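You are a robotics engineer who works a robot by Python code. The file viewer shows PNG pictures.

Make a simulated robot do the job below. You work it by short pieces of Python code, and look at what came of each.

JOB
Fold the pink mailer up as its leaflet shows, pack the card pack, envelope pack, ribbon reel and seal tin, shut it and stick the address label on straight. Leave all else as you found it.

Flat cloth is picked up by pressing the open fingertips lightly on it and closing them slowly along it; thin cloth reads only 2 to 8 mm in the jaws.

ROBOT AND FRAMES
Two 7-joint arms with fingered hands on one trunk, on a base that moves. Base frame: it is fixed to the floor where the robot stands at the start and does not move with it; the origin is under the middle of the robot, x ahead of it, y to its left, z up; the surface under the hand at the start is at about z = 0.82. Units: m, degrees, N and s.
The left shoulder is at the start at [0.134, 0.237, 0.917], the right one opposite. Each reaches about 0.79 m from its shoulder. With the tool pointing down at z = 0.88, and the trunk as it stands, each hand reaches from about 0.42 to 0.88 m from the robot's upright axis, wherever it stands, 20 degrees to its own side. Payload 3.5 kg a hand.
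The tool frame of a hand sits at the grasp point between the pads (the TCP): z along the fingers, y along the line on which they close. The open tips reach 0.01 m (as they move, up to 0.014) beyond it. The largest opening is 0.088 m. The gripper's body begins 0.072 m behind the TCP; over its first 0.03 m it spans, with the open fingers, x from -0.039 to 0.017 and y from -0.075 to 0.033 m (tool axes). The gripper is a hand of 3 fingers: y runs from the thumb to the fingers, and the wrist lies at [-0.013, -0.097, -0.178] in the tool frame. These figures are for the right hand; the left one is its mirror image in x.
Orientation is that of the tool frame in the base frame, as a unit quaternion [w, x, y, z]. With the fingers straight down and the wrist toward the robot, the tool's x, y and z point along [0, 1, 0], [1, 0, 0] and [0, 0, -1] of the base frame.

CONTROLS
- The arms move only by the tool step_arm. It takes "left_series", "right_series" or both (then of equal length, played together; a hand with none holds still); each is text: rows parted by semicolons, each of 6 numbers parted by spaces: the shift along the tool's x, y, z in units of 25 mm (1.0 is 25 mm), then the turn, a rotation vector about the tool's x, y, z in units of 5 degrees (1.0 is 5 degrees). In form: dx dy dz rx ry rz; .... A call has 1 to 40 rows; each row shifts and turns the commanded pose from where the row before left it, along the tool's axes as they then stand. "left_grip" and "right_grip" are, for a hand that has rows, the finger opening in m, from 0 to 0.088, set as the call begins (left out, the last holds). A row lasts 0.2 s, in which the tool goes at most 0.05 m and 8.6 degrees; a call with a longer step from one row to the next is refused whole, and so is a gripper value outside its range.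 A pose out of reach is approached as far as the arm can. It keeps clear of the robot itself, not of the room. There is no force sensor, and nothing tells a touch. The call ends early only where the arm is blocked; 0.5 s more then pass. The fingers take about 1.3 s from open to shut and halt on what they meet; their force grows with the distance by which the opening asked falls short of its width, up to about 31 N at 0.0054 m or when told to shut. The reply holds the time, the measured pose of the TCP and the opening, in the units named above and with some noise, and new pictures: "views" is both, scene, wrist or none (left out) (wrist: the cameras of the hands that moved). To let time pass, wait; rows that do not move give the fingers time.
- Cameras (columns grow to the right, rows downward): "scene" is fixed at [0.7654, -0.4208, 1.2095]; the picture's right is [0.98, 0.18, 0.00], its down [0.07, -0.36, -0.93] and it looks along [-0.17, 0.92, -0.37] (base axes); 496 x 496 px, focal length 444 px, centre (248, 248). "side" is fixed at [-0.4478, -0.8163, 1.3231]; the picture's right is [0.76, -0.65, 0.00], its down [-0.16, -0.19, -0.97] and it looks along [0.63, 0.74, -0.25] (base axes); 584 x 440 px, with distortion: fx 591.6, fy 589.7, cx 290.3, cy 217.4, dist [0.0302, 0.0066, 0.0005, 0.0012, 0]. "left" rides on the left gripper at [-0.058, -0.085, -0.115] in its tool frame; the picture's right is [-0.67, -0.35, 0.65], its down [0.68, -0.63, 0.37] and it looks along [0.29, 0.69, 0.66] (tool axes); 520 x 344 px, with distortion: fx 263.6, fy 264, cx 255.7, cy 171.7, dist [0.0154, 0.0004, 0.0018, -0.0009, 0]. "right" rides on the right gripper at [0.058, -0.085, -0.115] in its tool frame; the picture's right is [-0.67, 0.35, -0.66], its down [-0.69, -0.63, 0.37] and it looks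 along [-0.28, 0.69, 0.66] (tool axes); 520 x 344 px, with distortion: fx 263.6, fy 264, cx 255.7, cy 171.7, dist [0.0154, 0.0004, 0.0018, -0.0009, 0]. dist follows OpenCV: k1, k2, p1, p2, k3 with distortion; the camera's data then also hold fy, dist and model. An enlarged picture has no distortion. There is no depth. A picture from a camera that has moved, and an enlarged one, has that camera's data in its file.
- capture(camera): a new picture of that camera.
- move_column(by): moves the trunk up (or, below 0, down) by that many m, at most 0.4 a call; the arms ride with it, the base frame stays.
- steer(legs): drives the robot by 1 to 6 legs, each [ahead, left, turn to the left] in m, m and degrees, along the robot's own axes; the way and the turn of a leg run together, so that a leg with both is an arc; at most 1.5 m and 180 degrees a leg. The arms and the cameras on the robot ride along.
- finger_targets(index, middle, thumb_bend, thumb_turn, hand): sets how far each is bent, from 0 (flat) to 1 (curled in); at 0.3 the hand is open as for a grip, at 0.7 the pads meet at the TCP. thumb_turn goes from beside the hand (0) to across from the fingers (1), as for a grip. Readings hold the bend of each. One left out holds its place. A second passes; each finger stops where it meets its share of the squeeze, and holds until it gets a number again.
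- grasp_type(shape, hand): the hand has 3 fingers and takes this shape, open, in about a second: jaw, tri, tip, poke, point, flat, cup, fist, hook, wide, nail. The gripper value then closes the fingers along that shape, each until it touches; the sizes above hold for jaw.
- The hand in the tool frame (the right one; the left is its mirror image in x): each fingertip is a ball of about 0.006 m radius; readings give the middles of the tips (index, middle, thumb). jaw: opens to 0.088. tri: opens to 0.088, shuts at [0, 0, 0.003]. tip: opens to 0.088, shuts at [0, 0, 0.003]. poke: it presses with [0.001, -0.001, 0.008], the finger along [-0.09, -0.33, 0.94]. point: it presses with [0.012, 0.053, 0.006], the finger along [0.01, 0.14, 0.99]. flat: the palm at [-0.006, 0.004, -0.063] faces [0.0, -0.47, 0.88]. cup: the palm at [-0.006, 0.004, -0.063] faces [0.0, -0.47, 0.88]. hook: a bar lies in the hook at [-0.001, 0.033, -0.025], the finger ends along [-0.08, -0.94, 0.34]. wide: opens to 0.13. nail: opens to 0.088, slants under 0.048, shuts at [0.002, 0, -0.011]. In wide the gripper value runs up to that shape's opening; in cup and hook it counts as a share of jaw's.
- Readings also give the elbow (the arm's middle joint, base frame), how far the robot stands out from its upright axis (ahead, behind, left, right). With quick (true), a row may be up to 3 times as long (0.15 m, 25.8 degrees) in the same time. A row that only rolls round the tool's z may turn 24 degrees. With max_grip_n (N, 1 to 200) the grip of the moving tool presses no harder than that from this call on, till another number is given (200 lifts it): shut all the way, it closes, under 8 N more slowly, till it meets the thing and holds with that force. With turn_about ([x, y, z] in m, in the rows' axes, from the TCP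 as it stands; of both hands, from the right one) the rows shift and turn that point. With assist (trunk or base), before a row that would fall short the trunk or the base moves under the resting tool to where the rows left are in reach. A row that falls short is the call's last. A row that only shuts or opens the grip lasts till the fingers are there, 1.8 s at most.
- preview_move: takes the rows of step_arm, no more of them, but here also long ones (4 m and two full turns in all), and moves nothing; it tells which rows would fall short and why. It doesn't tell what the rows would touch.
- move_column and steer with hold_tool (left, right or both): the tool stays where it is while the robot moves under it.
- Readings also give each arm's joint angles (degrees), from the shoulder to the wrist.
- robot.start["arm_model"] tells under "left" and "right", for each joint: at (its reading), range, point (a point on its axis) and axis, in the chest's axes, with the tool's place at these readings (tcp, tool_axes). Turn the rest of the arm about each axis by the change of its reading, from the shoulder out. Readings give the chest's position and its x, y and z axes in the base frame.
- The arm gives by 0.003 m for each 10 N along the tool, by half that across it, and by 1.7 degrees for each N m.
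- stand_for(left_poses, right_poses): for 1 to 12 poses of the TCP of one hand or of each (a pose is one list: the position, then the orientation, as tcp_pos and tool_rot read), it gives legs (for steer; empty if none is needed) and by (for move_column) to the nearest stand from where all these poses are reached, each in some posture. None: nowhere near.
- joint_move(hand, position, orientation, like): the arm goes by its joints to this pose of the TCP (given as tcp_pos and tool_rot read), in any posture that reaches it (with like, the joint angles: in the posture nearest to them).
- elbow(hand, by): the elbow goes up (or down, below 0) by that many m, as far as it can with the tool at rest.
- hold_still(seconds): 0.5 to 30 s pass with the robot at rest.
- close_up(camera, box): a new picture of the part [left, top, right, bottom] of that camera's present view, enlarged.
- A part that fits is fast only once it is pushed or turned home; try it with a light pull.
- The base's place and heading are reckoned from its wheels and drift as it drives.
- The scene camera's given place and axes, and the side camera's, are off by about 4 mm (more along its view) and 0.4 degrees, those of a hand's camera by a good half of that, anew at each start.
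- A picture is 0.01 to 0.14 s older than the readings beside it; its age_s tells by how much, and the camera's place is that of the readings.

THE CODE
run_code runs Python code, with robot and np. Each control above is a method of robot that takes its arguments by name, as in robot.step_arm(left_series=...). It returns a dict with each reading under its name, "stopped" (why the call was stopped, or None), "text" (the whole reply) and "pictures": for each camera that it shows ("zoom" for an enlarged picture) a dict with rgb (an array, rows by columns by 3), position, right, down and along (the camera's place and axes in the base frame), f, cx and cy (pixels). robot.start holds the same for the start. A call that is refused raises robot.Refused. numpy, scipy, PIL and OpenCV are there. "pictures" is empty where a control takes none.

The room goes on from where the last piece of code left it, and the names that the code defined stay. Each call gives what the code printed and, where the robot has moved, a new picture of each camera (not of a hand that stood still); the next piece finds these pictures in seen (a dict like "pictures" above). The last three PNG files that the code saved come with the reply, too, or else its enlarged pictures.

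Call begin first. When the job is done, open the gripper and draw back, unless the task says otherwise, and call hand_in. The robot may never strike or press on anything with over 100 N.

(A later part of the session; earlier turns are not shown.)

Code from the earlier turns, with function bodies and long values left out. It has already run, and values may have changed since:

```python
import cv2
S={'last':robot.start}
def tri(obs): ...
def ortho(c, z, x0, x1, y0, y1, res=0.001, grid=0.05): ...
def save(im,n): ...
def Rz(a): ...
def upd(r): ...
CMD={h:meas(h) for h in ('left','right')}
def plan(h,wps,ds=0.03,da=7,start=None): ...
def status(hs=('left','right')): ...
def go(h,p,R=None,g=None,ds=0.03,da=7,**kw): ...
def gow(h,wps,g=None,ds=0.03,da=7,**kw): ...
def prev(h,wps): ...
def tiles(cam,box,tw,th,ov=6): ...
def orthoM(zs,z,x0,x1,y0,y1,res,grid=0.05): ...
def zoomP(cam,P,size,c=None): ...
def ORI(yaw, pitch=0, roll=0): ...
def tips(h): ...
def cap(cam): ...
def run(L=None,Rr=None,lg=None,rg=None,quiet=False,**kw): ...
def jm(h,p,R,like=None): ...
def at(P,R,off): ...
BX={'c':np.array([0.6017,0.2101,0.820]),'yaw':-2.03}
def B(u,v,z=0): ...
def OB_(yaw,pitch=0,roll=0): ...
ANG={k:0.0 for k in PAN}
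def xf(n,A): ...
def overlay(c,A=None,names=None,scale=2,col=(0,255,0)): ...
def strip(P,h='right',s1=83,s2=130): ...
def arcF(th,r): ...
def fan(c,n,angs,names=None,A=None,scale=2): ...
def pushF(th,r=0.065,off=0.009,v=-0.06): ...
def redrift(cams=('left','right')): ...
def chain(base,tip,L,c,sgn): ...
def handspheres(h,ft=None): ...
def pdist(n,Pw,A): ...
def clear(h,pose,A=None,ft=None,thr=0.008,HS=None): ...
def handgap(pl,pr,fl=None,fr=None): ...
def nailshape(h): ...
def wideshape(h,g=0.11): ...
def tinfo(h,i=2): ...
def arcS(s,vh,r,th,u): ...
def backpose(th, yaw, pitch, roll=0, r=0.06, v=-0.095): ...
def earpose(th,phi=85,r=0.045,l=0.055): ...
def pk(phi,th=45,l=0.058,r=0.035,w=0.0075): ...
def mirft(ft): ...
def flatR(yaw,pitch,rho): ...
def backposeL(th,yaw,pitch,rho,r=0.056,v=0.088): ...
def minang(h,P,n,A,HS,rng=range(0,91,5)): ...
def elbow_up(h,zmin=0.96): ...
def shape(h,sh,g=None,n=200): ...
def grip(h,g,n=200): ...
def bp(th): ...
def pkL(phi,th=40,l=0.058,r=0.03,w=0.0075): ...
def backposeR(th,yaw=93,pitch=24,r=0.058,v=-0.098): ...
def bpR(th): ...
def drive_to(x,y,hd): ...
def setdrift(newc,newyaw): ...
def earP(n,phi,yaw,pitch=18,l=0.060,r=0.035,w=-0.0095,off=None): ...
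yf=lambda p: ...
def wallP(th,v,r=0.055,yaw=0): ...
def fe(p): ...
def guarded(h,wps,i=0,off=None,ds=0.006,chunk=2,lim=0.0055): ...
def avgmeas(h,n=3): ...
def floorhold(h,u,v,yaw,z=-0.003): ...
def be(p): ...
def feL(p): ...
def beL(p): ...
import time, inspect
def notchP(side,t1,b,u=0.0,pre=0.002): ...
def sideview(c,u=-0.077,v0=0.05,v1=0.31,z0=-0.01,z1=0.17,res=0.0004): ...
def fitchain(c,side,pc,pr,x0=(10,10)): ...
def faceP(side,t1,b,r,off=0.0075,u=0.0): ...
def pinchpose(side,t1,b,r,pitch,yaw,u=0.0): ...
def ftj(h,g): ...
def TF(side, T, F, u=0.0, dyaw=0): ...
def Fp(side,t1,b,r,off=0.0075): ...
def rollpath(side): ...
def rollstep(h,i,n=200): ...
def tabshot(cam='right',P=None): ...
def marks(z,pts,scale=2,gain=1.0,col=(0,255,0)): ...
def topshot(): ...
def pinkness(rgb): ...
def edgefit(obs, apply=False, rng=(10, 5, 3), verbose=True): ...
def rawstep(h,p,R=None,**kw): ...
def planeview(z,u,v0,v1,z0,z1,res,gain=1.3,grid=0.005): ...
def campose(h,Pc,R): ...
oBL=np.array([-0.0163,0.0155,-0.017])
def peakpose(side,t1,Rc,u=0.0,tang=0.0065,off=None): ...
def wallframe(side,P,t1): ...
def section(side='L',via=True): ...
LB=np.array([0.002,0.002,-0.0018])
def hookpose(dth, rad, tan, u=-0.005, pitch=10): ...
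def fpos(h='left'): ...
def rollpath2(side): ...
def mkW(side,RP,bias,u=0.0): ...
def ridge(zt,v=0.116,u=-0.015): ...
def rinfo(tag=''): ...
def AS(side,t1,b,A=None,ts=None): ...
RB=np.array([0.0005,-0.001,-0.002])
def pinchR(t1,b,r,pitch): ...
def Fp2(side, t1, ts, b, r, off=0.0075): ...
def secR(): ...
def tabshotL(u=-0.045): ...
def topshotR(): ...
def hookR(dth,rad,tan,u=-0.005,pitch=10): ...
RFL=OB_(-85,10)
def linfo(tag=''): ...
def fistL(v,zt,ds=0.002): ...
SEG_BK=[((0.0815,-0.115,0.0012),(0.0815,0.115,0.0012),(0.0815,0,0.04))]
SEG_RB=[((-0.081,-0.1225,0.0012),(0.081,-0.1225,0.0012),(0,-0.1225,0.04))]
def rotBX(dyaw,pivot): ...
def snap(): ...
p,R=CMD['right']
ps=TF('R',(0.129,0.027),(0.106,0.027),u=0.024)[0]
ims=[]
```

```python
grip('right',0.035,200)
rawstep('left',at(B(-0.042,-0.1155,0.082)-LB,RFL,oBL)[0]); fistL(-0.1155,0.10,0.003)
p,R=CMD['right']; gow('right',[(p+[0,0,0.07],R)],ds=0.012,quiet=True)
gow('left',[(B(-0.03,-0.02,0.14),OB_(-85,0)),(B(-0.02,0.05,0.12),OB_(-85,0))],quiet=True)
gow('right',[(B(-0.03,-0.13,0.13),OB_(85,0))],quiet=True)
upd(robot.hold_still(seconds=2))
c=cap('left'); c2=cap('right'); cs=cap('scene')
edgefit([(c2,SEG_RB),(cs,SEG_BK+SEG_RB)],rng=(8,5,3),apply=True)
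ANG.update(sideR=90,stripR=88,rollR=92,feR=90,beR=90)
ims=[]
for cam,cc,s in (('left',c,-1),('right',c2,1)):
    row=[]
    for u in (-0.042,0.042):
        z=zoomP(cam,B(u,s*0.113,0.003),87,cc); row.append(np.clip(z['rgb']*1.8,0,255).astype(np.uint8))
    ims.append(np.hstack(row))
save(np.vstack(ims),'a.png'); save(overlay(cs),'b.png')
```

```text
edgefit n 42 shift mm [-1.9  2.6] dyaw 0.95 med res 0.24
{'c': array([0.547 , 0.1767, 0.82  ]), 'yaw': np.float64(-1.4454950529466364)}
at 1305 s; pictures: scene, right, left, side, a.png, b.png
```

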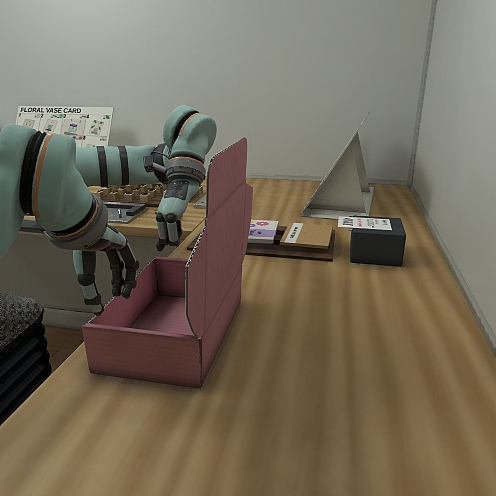

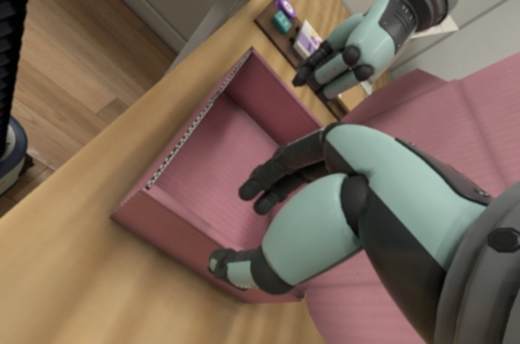

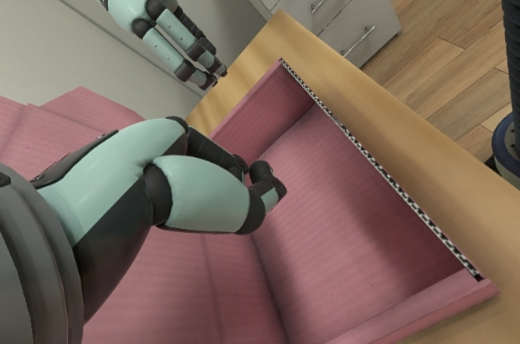

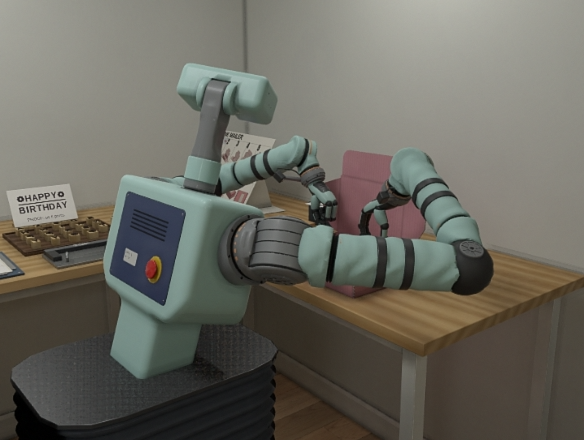

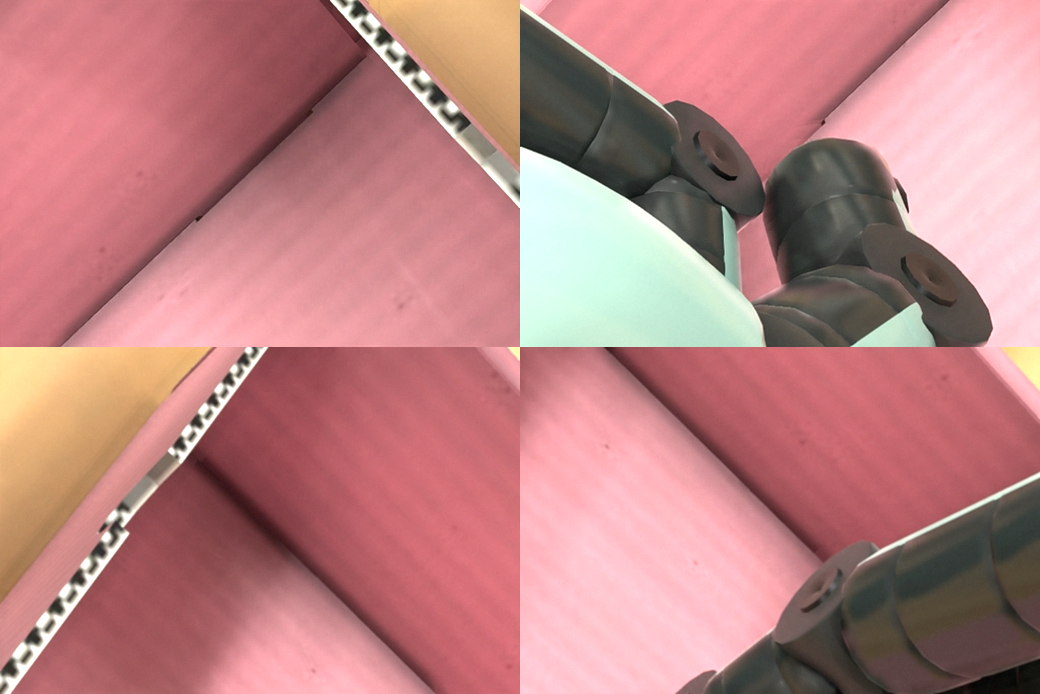

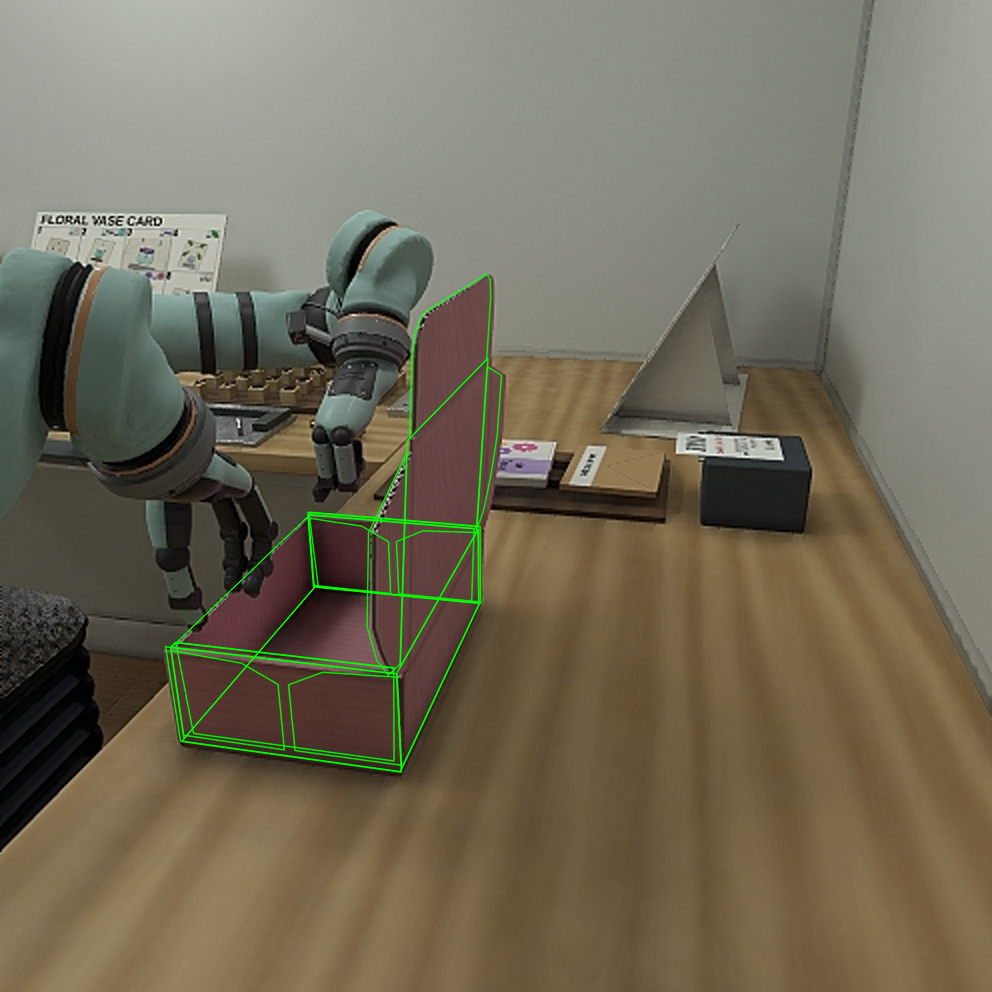

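```python
print(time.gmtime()[3:6])
gow('right',[(B(-0.03,-0.19,0.15),OB_(80,0))],quiet=True)
gow('left',[(B(-0.02,0.10,0.16),OB_(-85,0)),(np.array([0.54,0.45,1.0]),ORI(-45,0))],quiet=True)
shape('left','wide',0.118)
wps=[(np.array([0.60,0.66,0.97]),ORI(0,0))]
r=prev('left',wps); gow('left',wps); upd(robot.hold_still(seconds=0.5))
cA=cap('left'); save(cv2.resize(cA['rgb'],None,fx=2,fy=2,interpolation=cv2.INTER_CUBIC),'a.png')
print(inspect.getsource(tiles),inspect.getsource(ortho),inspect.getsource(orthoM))
```

```text
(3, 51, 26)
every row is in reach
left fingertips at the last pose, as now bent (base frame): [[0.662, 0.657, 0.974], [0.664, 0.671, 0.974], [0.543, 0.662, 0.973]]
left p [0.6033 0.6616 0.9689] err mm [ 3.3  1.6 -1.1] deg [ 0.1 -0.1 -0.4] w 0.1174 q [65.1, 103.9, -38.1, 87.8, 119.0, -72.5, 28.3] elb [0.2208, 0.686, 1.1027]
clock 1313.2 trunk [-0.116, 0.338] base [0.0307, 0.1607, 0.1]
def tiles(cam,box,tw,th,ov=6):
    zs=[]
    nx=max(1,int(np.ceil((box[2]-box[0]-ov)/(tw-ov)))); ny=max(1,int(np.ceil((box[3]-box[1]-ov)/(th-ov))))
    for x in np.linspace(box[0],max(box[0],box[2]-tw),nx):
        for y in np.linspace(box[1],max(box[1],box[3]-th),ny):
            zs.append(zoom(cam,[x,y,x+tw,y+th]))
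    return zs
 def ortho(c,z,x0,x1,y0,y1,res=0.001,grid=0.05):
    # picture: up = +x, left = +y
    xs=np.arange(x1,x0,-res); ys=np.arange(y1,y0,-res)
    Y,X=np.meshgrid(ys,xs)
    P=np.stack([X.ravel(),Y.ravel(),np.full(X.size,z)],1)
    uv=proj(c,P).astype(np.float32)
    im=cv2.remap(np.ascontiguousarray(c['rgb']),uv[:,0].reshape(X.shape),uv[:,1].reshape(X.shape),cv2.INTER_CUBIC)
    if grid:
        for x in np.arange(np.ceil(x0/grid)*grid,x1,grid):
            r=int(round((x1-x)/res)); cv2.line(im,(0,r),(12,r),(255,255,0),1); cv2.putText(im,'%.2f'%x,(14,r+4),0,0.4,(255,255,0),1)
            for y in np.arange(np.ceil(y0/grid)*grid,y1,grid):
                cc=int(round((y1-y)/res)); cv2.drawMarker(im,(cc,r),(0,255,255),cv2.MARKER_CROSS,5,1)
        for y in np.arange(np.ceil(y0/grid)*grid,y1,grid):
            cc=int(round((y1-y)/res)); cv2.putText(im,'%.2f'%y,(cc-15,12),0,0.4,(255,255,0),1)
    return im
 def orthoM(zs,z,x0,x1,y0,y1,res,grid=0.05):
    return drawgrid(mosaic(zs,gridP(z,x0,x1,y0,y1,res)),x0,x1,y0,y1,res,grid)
at 1314 s; pictures: scene, right, left, side, a.png
```

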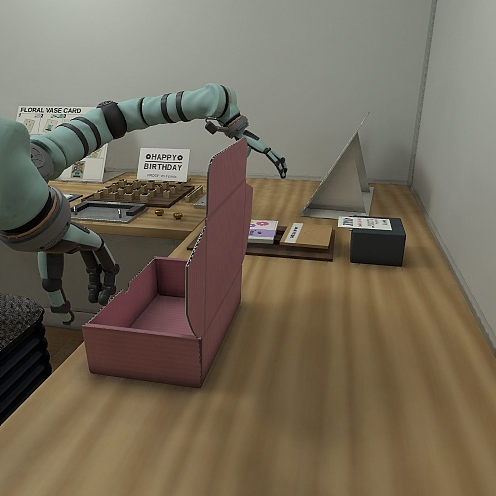

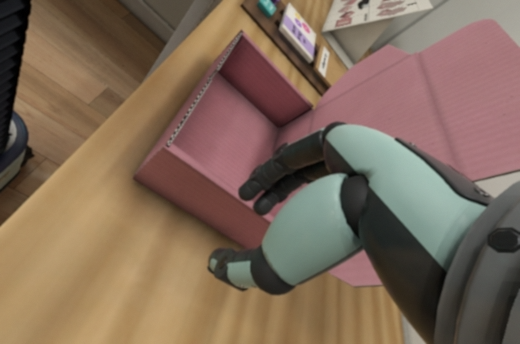

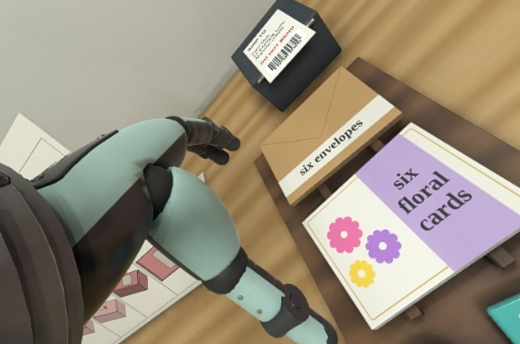

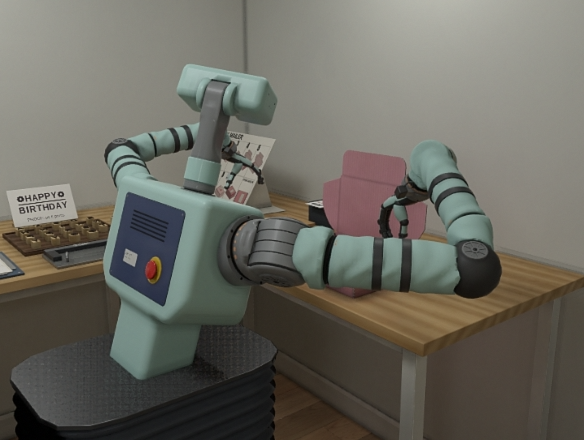

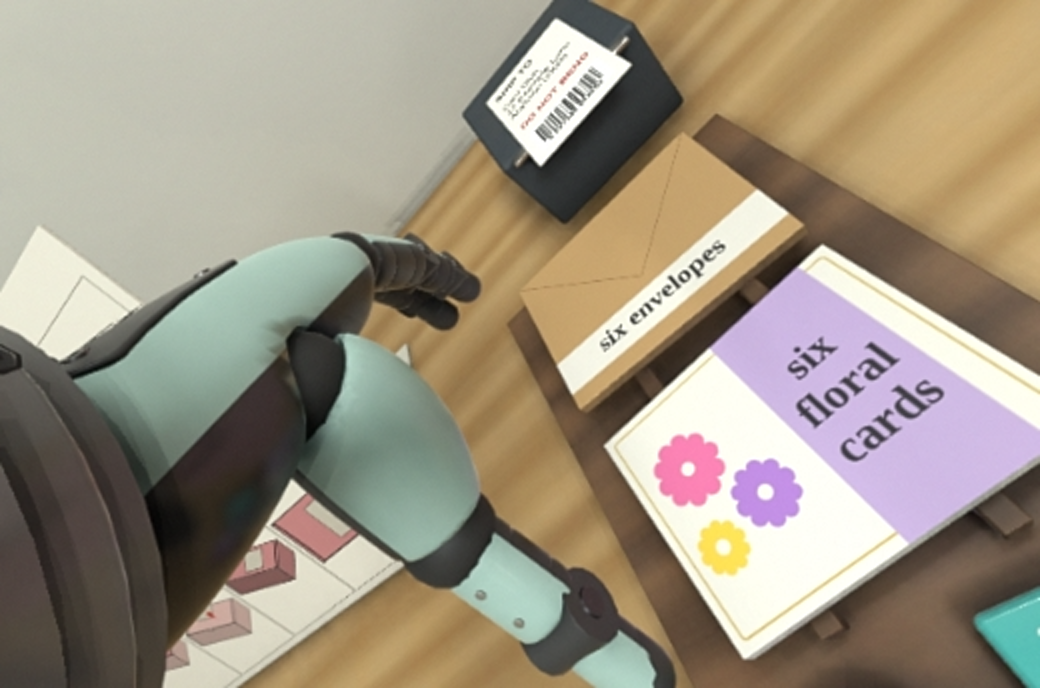

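```python
gow('left',[(np.array([0.50,0.66,0.97]),ORI(0,0))],quiet=True); upd(robot.hold_still(seconds=0.5)); cB=cap('left')
gow('left',[(np.array([0.53,0.56,0.95]),ORI(35,0))],quiet=False); upd(robot.hold_still(seconds=0.5)); cC=cap('left')
save(cv2.resize(cB['rgb'],None,fx=2,fy=2,interpolation=cv2.INTER_CUBIC),'a.png'); save(cv2.resize(cC['rgb'],None,fx=2,fy=2,interpolation=cv2.INTER_CUBIC),'b.png')
```

```text
left p [0.533  0.5618 0.9477] err mm [ 3.   1.8 -2.3] deg [ 0.3 -0.3 -0. ] w 0.1174 q [14.3, 125.7, 5.3, 119.7, 104.0, -75.1, 102.5] elb [0.1901, 0.6435, 1.1891]
clock 1316.9 trunk [-0.116, 0.338] base [0.0307, 0.1607, 0.1]
at 1317 s; pictures: scene, left, side, a.png, b.png
```

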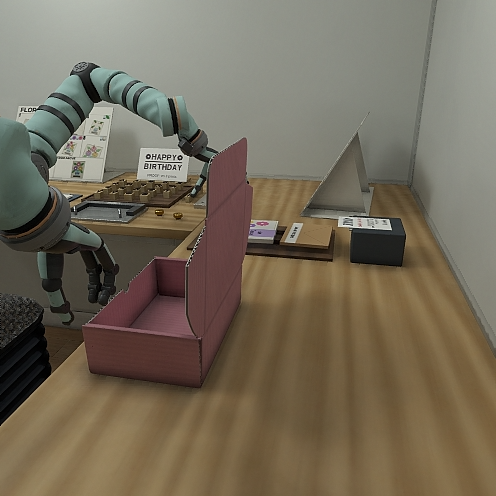

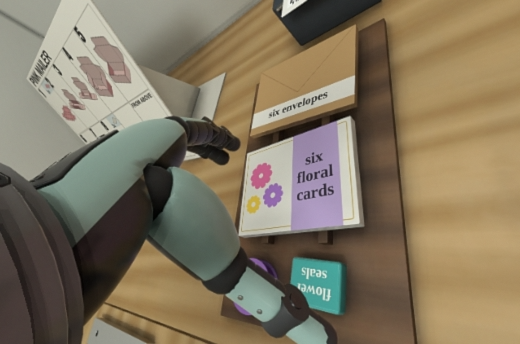

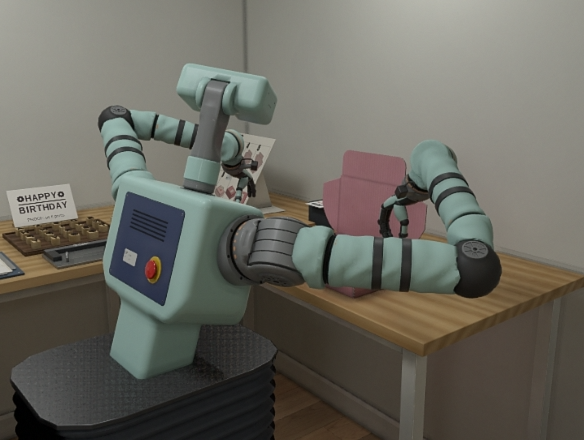

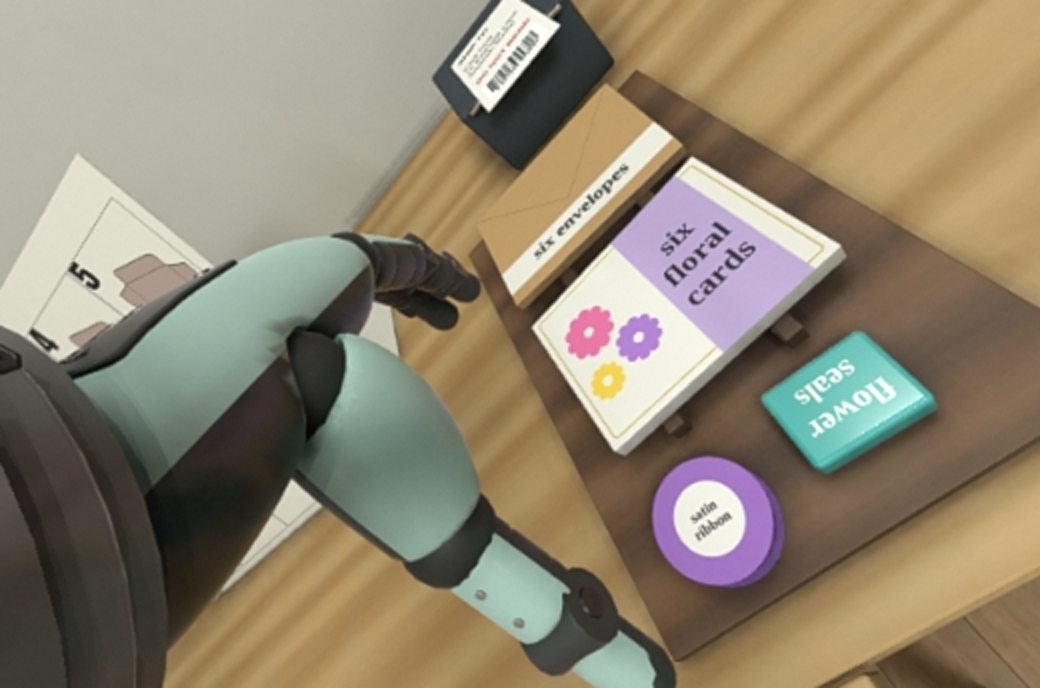

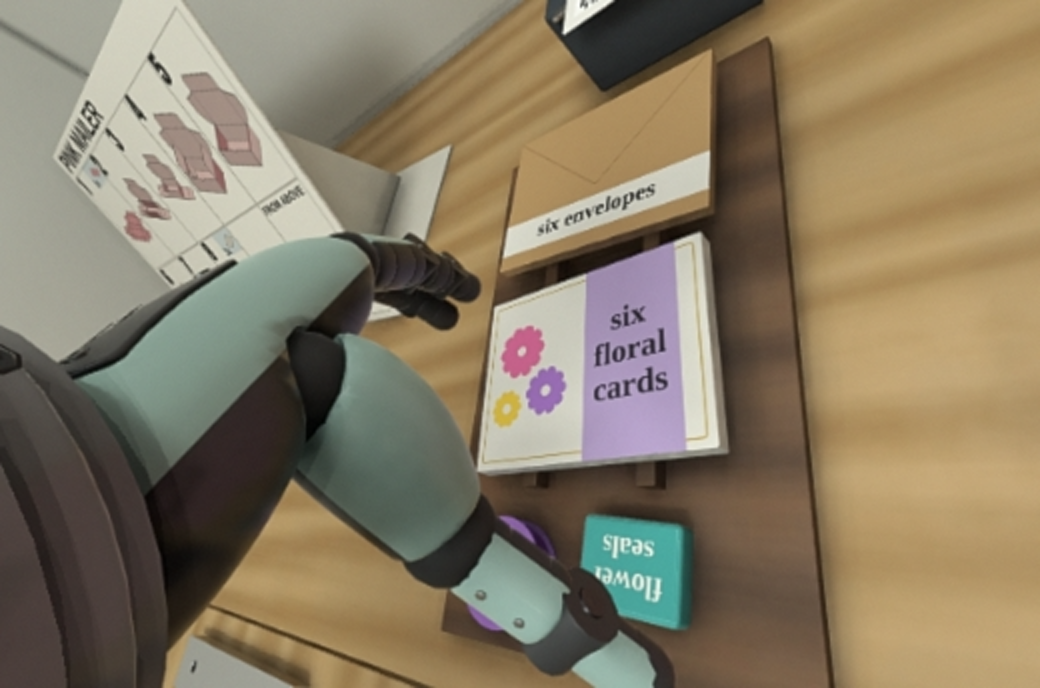

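```python
import inspect
def h2(p): return ((p[0]+0.5)/2-0.5,(p[1]+0.5)/2-0.5)
picks={
'card_fr':[(cA,(822,246)),(cB,(692,158)),(cC,(701,234))],
'card_fl':[(cA,(605,446)),(cB,(532,327)),(cC,(494,306))],
'card_nl':[(cA,(745,657)),(cB,(617,449)),(cC,(478,470))],
'card_nr':[(cB,(840,245)),(cC,(721,448))],
'card_nrb':[(cB,(846,256)),(cC,(729,453))],
'env_fr':[(cA,(683,134)),(cB,(606,84)),(cC,(711,51))],
'env_fl':[(cA,(521,293)),(cB,(478,222)),(cC,(521,148))],
'env_nl':[(cA,(581,403)),(cB,(518,302)),(cC,(500,270))],
'env_nr':[(cA,(803,224)),(cB,(683,145)),(cC,(710,207))]}
for k,v in picks.items():
    print(k,tri([(c,*h2(p)) for c,p in v]))
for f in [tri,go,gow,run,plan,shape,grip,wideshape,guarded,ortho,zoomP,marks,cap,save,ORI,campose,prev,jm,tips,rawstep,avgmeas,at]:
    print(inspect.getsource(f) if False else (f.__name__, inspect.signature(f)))
```

```text
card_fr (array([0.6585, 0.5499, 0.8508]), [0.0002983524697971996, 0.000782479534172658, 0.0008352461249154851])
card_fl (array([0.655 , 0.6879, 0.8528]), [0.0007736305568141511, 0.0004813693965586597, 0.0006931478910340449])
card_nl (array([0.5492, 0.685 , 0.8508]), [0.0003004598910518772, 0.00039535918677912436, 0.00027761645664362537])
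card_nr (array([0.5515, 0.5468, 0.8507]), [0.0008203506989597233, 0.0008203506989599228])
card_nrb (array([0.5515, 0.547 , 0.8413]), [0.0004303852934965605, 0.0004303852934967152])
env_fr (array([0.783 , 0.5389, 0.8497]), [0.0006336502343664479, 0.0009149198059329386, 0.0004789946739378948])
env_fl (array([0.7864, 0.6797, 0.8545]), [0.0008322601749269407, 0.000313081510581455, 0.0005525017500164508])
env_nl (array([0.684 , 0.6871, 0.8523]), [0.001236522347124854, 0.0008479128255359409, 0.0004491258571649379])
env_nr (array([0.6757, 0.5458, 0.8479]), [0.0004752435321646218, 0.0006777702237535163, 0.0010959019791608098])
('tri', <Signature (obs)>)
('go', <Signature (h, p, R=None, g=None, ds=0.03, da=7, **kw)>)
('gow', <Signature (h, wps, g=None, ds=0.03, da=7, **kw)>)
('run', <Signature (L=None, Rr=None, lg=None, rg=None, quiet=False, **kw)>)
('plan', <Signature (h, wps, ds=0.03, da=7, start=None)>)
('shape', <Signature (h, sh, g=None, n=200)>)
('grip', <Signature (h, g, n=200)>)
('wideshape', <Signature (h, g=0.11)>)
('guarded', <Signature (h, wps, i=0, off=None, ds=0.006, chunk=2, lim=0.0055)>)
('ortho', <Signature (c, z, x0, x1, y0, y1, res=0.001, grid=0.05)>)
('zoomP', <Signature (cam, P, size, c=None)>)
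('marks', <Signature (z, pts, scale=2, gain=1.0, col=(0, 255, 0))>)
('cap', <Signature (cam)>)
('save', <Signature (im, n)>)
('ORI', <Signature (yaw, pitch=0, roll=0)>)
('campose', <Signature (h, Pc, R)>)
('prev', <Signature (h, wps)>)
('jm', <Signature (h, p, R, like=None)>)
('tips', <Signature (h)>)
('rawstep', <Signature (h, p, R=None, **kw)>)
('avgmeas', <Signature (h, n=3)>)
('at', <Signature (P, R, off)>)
at 1317 s; pictures: none, as the robot has not moved
```

```python
from PIL import Image
cL=cap('left'); cS=cap('scene'); cSide=cap('side'); cR=cap('right')
def up(c,s=2): 
    return np.array(Image.fromarray(c['rgb']).resize((c['rgb'].shape[1]*s,c['rgb'].shape[0]*s),Image.LANCZOS))
save(up(cL),'a.png'); save(up(cS),'b.png'); save(up(cSide),'c.png')
status()
print(LB,RB)
print(S['last']['text'][:3000])
```

```text
left p [0.5334 0.5615 0.9477] err mm [ 3.4  1.5 -2.3] deg [ 0.1 -0.3 -0.1] w 0.1174 q [14.4, 125.7, 5.2, 119.7, 104.0, -75.0, 102.4] elb [0.1901, 0.6435, 1.1891]
right p [ 0.5112 -0.0129  0.9695] err mm [-1.  -0.5 -0.5] deg [-0.  -0.2 -0.1] w 0.0353 q [74.0, 71.8, -25.3, 113.3, 139.2, -98.5, 11.7] elb [0.3427, -0.3076, 1.0134]
clock 1317.4 trunk [-0.116, 0.338] base [0.0307, 0.1607, 0.1]
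[ 0.002   0.002  -0.0018] [ 0.0005 -0.001  -0.002 ]
clock: 1317.4
left_tcp_pos: [0.5334, 0.5615, 0.9477]
left_tool_rot: [0.002, 0.463, 0.887, 0.002]
left_width: 0.1174
left_shape: wide
left_bend: [0.18, 0.2, 0.0, 1.0]
left_fingertips: [[-0.0054, 0.0655, -0.0071], [0.0094, 0.0654, -0.0062], [0.0003, -0.0665, -0.0073]]
left_joint angles: [14.4, 125.7, 5.2, 119.7, 104.0, -75.0, 102.4]
left_elbow: [0.1901, 0.6435, 1.1891]
right_tcp_pos: [0.5112, -0.0129, 0.9695]
right_tool_rot: [0.002, 0.101, 0.995, 0.0]
right_width: 0.0353
right_shape: jaw
right_bend: [0.55, 0.55, 0.53, 1.0]
right_fingertips: [[0.0046, 0.0231, 0.0037], [-0.0092, 0.0232, 0.0031], [0.0, -0.0246, 0.0024]]
right_joint angles: [74.0, 71.8, -25.3, 113.3, 139.2, -98.5, 11.7]
right_elbow: [0.3427, -0.3076, 1.0134]
trunk travel left (down, up): [-0.116, 0.338]
robot x, y, heading: [0.0307, 0.1607, 0.1]
stands out: [0.566, 0.262, 0.561, 0.546]
chest position: [0.0963, 0.1624, 1.0282]
chest axes: [[0.9543, -0.0003, -0.2989], [0.0002, 1.0, -0.0003], [0.2989, 0.0002, 0.9543]]
at 1317 s; pictures: a.png, b.png, c.png
```

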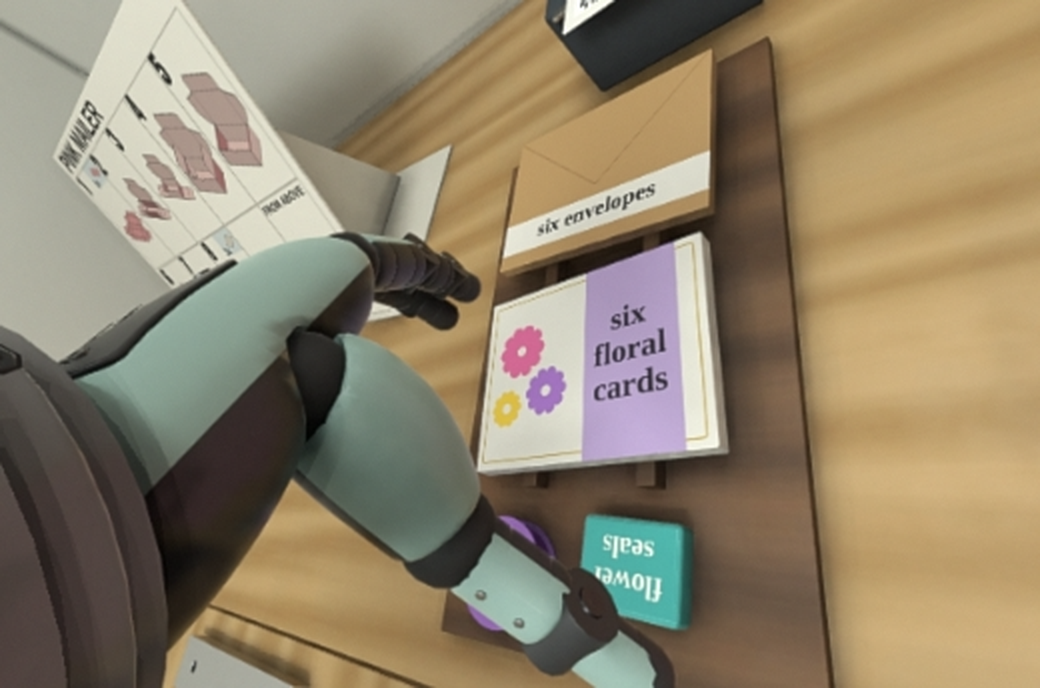

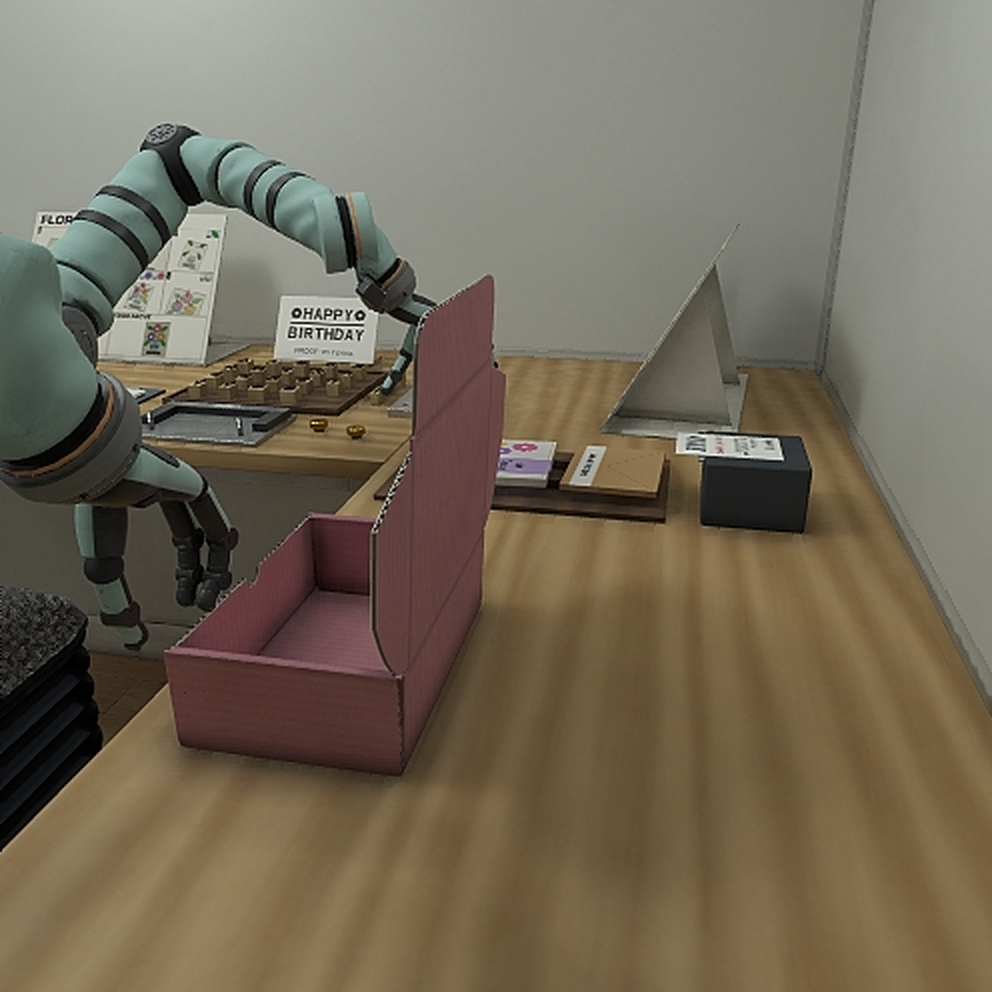

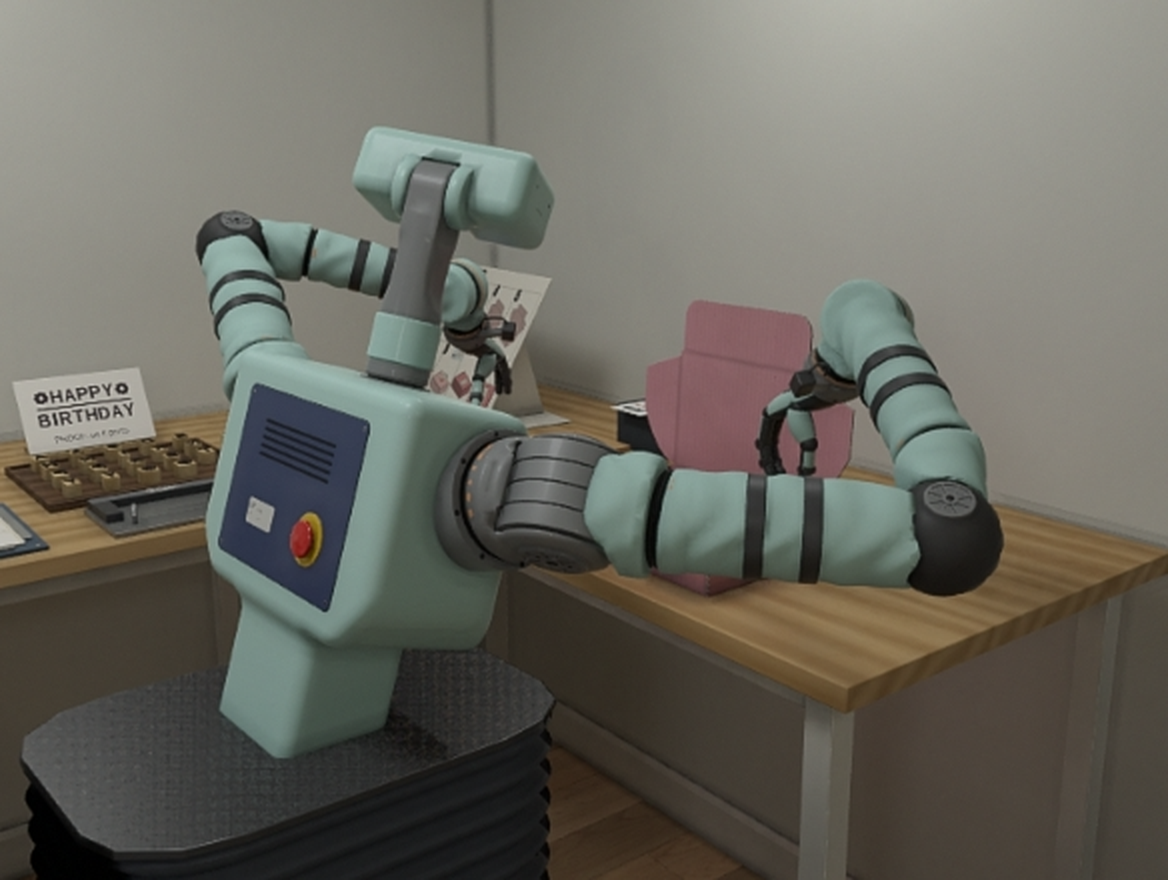

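```python
CARD=np.array([0.6036,0.6174,0.846]); Rc=ORI(1.45,0)
wps=[(np.array([0.6036,0.6174,0.93]),Rc),(np.array([0.6036,0.6174,0.840]),Rc),(np.array([0.6036,0.6174,0.95]),Rc),(np.array([0.53,0.50,0.96]),Rc),(B(-0.02,0,0.14),OB_(0)),(B(0.002,0,0.13),OB_(0)),(B(0.002,0,0.004),OB_(0))]
prev('left',wps)
go('left',np.array([0.6036,0.6174,0.93])-LB,Rc,g=0.115)
print(tips('left'))
c=cap('left')
pts=[np.array(p) for p in [(0.6585,0.5499,0.851),(0.655,0.6879,0.851),(0.5492,0.685,0.851),(0.5515,0.5468,0.851),(0.783,0.5389,0.851),(0.7864,0.6797,0.851),(0.684,0.6871,0.851),(0.6757,0.5458,0.851)]]
save(marks(c,pts,2,1.0),'a.png')
save(ortho(c,0.851,0.52,0.82,0.51,0.72,0.0004,0.02),'b.png')
```

```text
left hand would fall short: row 5, 6, 7 (row 5: joint 2 at its end (1 is at the shoulder); short by 0.104 m and 1.0 degrees; another posture of the arm reaches the last pose; with assist the robot looks for a place from which the rows are in reach)
left fingertips at the last pose, as now bent (base frame): [[0.617, 0.172, 0.829], [0.617, 0.186, 0.828], [0.486, 0.181, 0.829]]
left p [0.6053 0.6187 0.9294] err mm [ 3.7  3.3 -2.4] deg [ 0.   0.  -0.3] w 0.1141 q [-15.5, 123.5, 22.9, 91.7, 122.3, -46.8, 28.5] elb [0.2196, 0.6484, 1.1613]
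clock 1319.0 trunk [-0.116, 0.338] base [0.0307, 0.1607, 0.1]
[[0.6686 0.6146 0.9355]
 [0.6681 0.6292 0.9343]
 [0.5413 0.6181 0.9352]]
at 1319 s; pictures: scene, left, side, a.png, b.png
```

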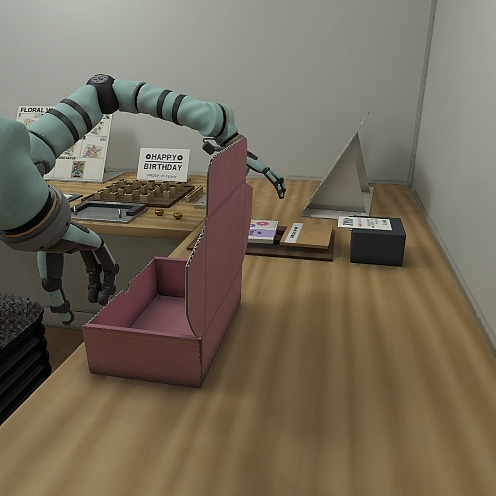

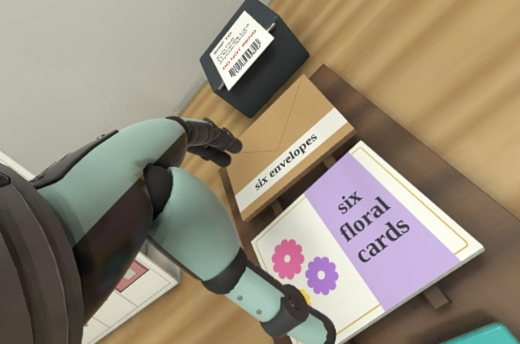

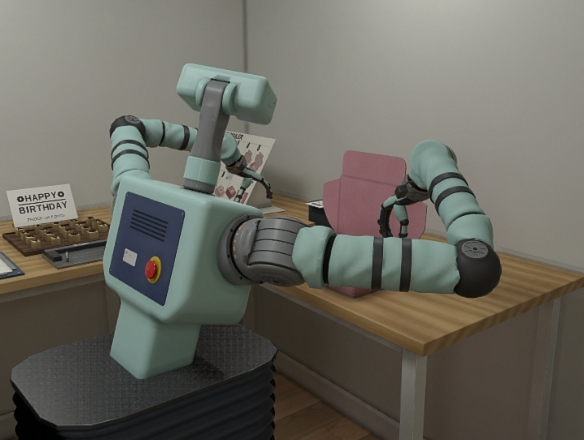

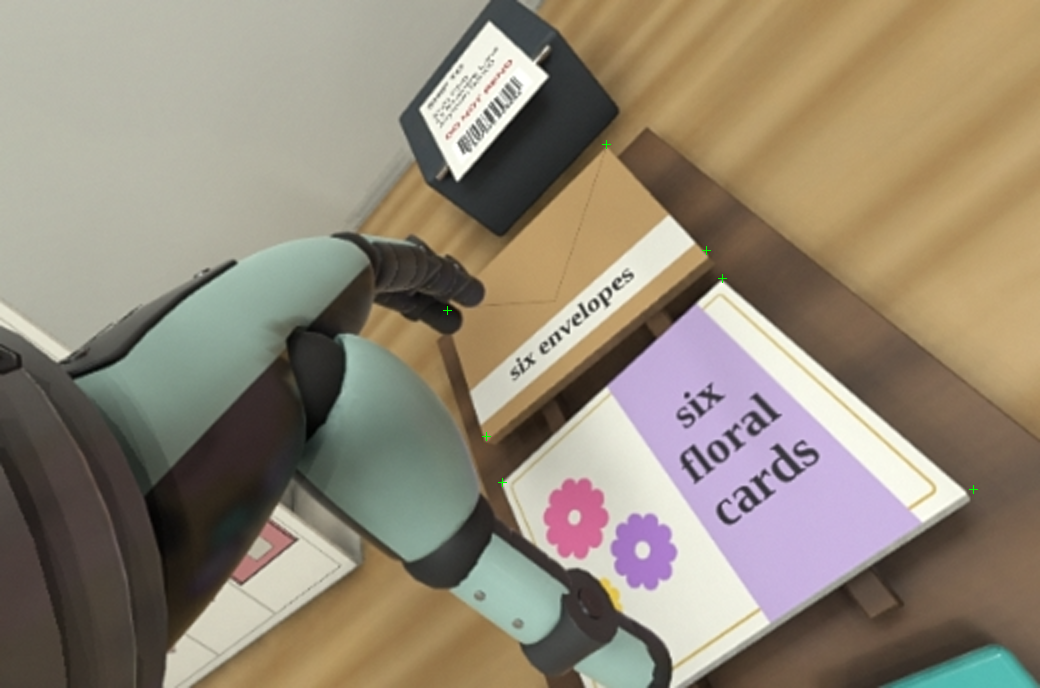

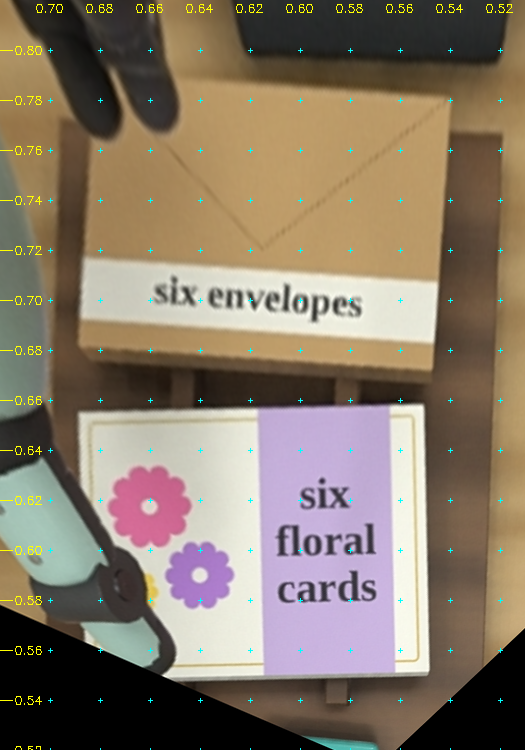

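```python
go('left',np.array([0.56,0.58,1.04]),ORI(0,0))
jm('left',np.array([0.56,0.56,1.04]),ORI(0,0),like=[75,60,-30,100,130,-100,20])
status()
wps=[(np.array([0.6036,0.6174,0.93]),Rc),(np.array([0.6036,0.6174,0.840]),Rc),(np.array([0.6036,0.6174,0.95]),Rc),(np.array([0.53,0.50,0.96]),Rc),(B(-0.02,0,0.14),OB_(0)),(B(0.002,0,0.13),OB_(0)),(B(0.002,0,0.004),OB_(0))]
prev('left',wps)
```

```text
left p [0.5625 0.5815 1.0374] err mm [ 2.5  1.5 -2.6] deg [-0.  -0.2 -0.2] w 0.1141 q [9.8, 115.5, 24.6, 97.9, 125.8, -78.0, 44.0] elb [0.1942, 0.6686, 1.1486]
clock 1320.5 trunk [-0.116, 0.338] base [0.0307, 0.1607, 0.1]
left p [0.5581 0.5596 1.0404] err mm [-1.9 -0.4  0.4] deg [-0.2 -0.1  0. ] w 0.1141 q [60.4, 100.8, -13.7, 104.5, 120.7, -96.5, 58.1] elb [0.2221, 0.682, 1.099]
clock 1322.3 trunk [-0.116, 0.338] base [0.0307, 0.1607, 0.1]
left p [0.5581 0.5596 1.0404] err mm [-1.9 -0.4  0.4] deg [-0.2 -0.1  0. ] w 0.1141 q [60.4, 100.8, -13.7, 104.5, 120.7, -96.5, 58.1] elb [0.2221, 0.682, 1.099]
right p [ 0.5105 -0.0128  0.9696] err mm [-1.7 -0.4 -0.4] deg [-0.  -0.2 -0.1] w 0.0353 q [73.4, 71.5, -25.3, 113.3, 138.7, -98.3, 11.4] elb [0.3411, -0.3074, 1.0156]
clock 1322.3 trunk [-0.116, 0.338] base [0.0307, 0.1607, 0.1]
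every row is in reach
left fingertips at the last pose, as now bent (base frame): [[0.612, 0.17, 0.83], [0.612, 0.184, 0.829], [0.485, 0.178, 0.83]]
at 1322 s; pictures: scene, left, side
```

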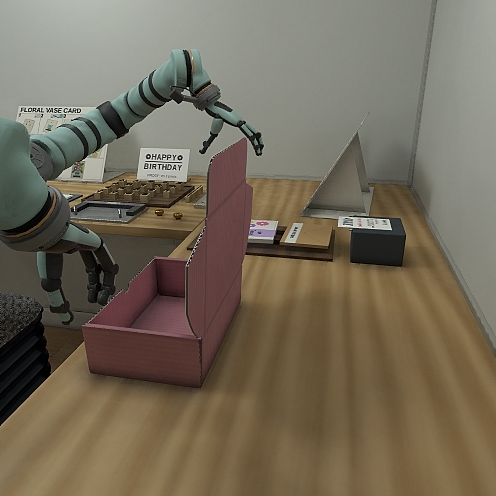

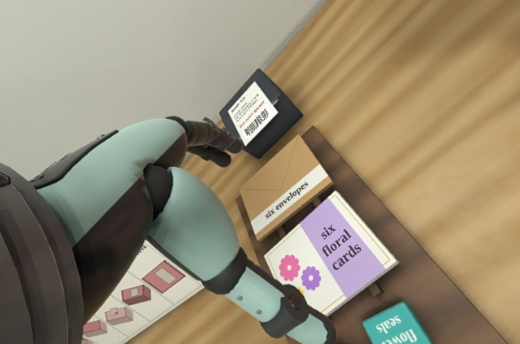

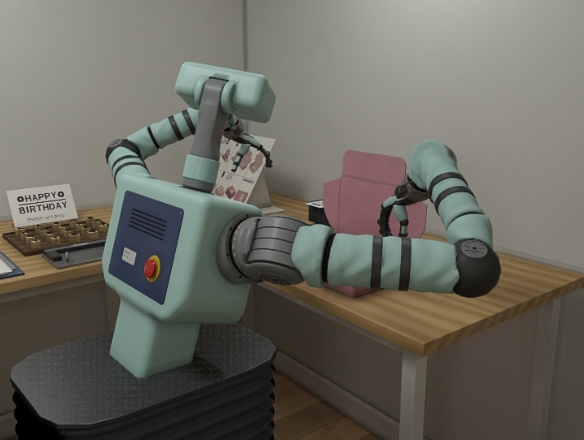

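```python
go('left',np.array([0.6036,0.617,0.93])-LB,Rc)
go('left',np.array([0.6036,0.617,0.858])-LB,Rc,ds=0.015)
print(tips('left'))
c=cap('left')
save(marks(c,pts+list(tips('left')),2,1.0),'a.png')
z=zoomP('scene',np.array([0.66,0.6,0.86]),0.12)
save(z['rgb'],'b.png')
```

```text
left p [0.6014 0.6143 0.9315] err mm [-0.2 -0.7 -0.3] deg [-0.2  0.2 -0.3] w 0.1141 q [45.2, 96.1, -15.9, 97.3, 106.3, -76.5, 43.5] elb [0.226, 0.6897, 1.0606]
clock 1323.7 trunk [-0.116, 0.338] base [0.0307, 0.1608, 0.1]
left p [0.601  0.6143 0.8594] err mm [-0.6 -0.7 -0.4] deg [-0.1  0.1 -0.3] w 0.1141 q [36.7, 92.7, -17.0, 99.6, 96.2, -66.1, 43.1] elb [0.2217, 0.6925, 1.0375]
clock 1325.2 trunk [-0.116, 0.338] base [0.0307, 0.1607, 0.1]
[[0.6643 0.6102 0.8654]
 [0.6638 0.6249 0.8642]
 [0.537  0.6137 0.8653]]
Traceback (most recent call last):
  File "code187", line 6, in <module>
    z=zoomP('scene',np.array([0.66,0.6,0.86]),0.12)
  File "code12", line 10, in zoomP
    return zoom(cam,[l,t,l+w,t+h])
  File "code18", line 23, in zoom
    def zoom(cam,box): return fix(cam,robot.close_up(camera=cam,box=[int(b) for b in box])['pictures']['zoom'])
                                      ~~~~~~~~~~~~~~^^^^^^^^^^^^^^^^^^^^^^^^^^^^^^^^^^^^^^
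Refused: the box must be [left, top, right, bottom]
at 1325 s; pictures: scene, left, side, a.png
```

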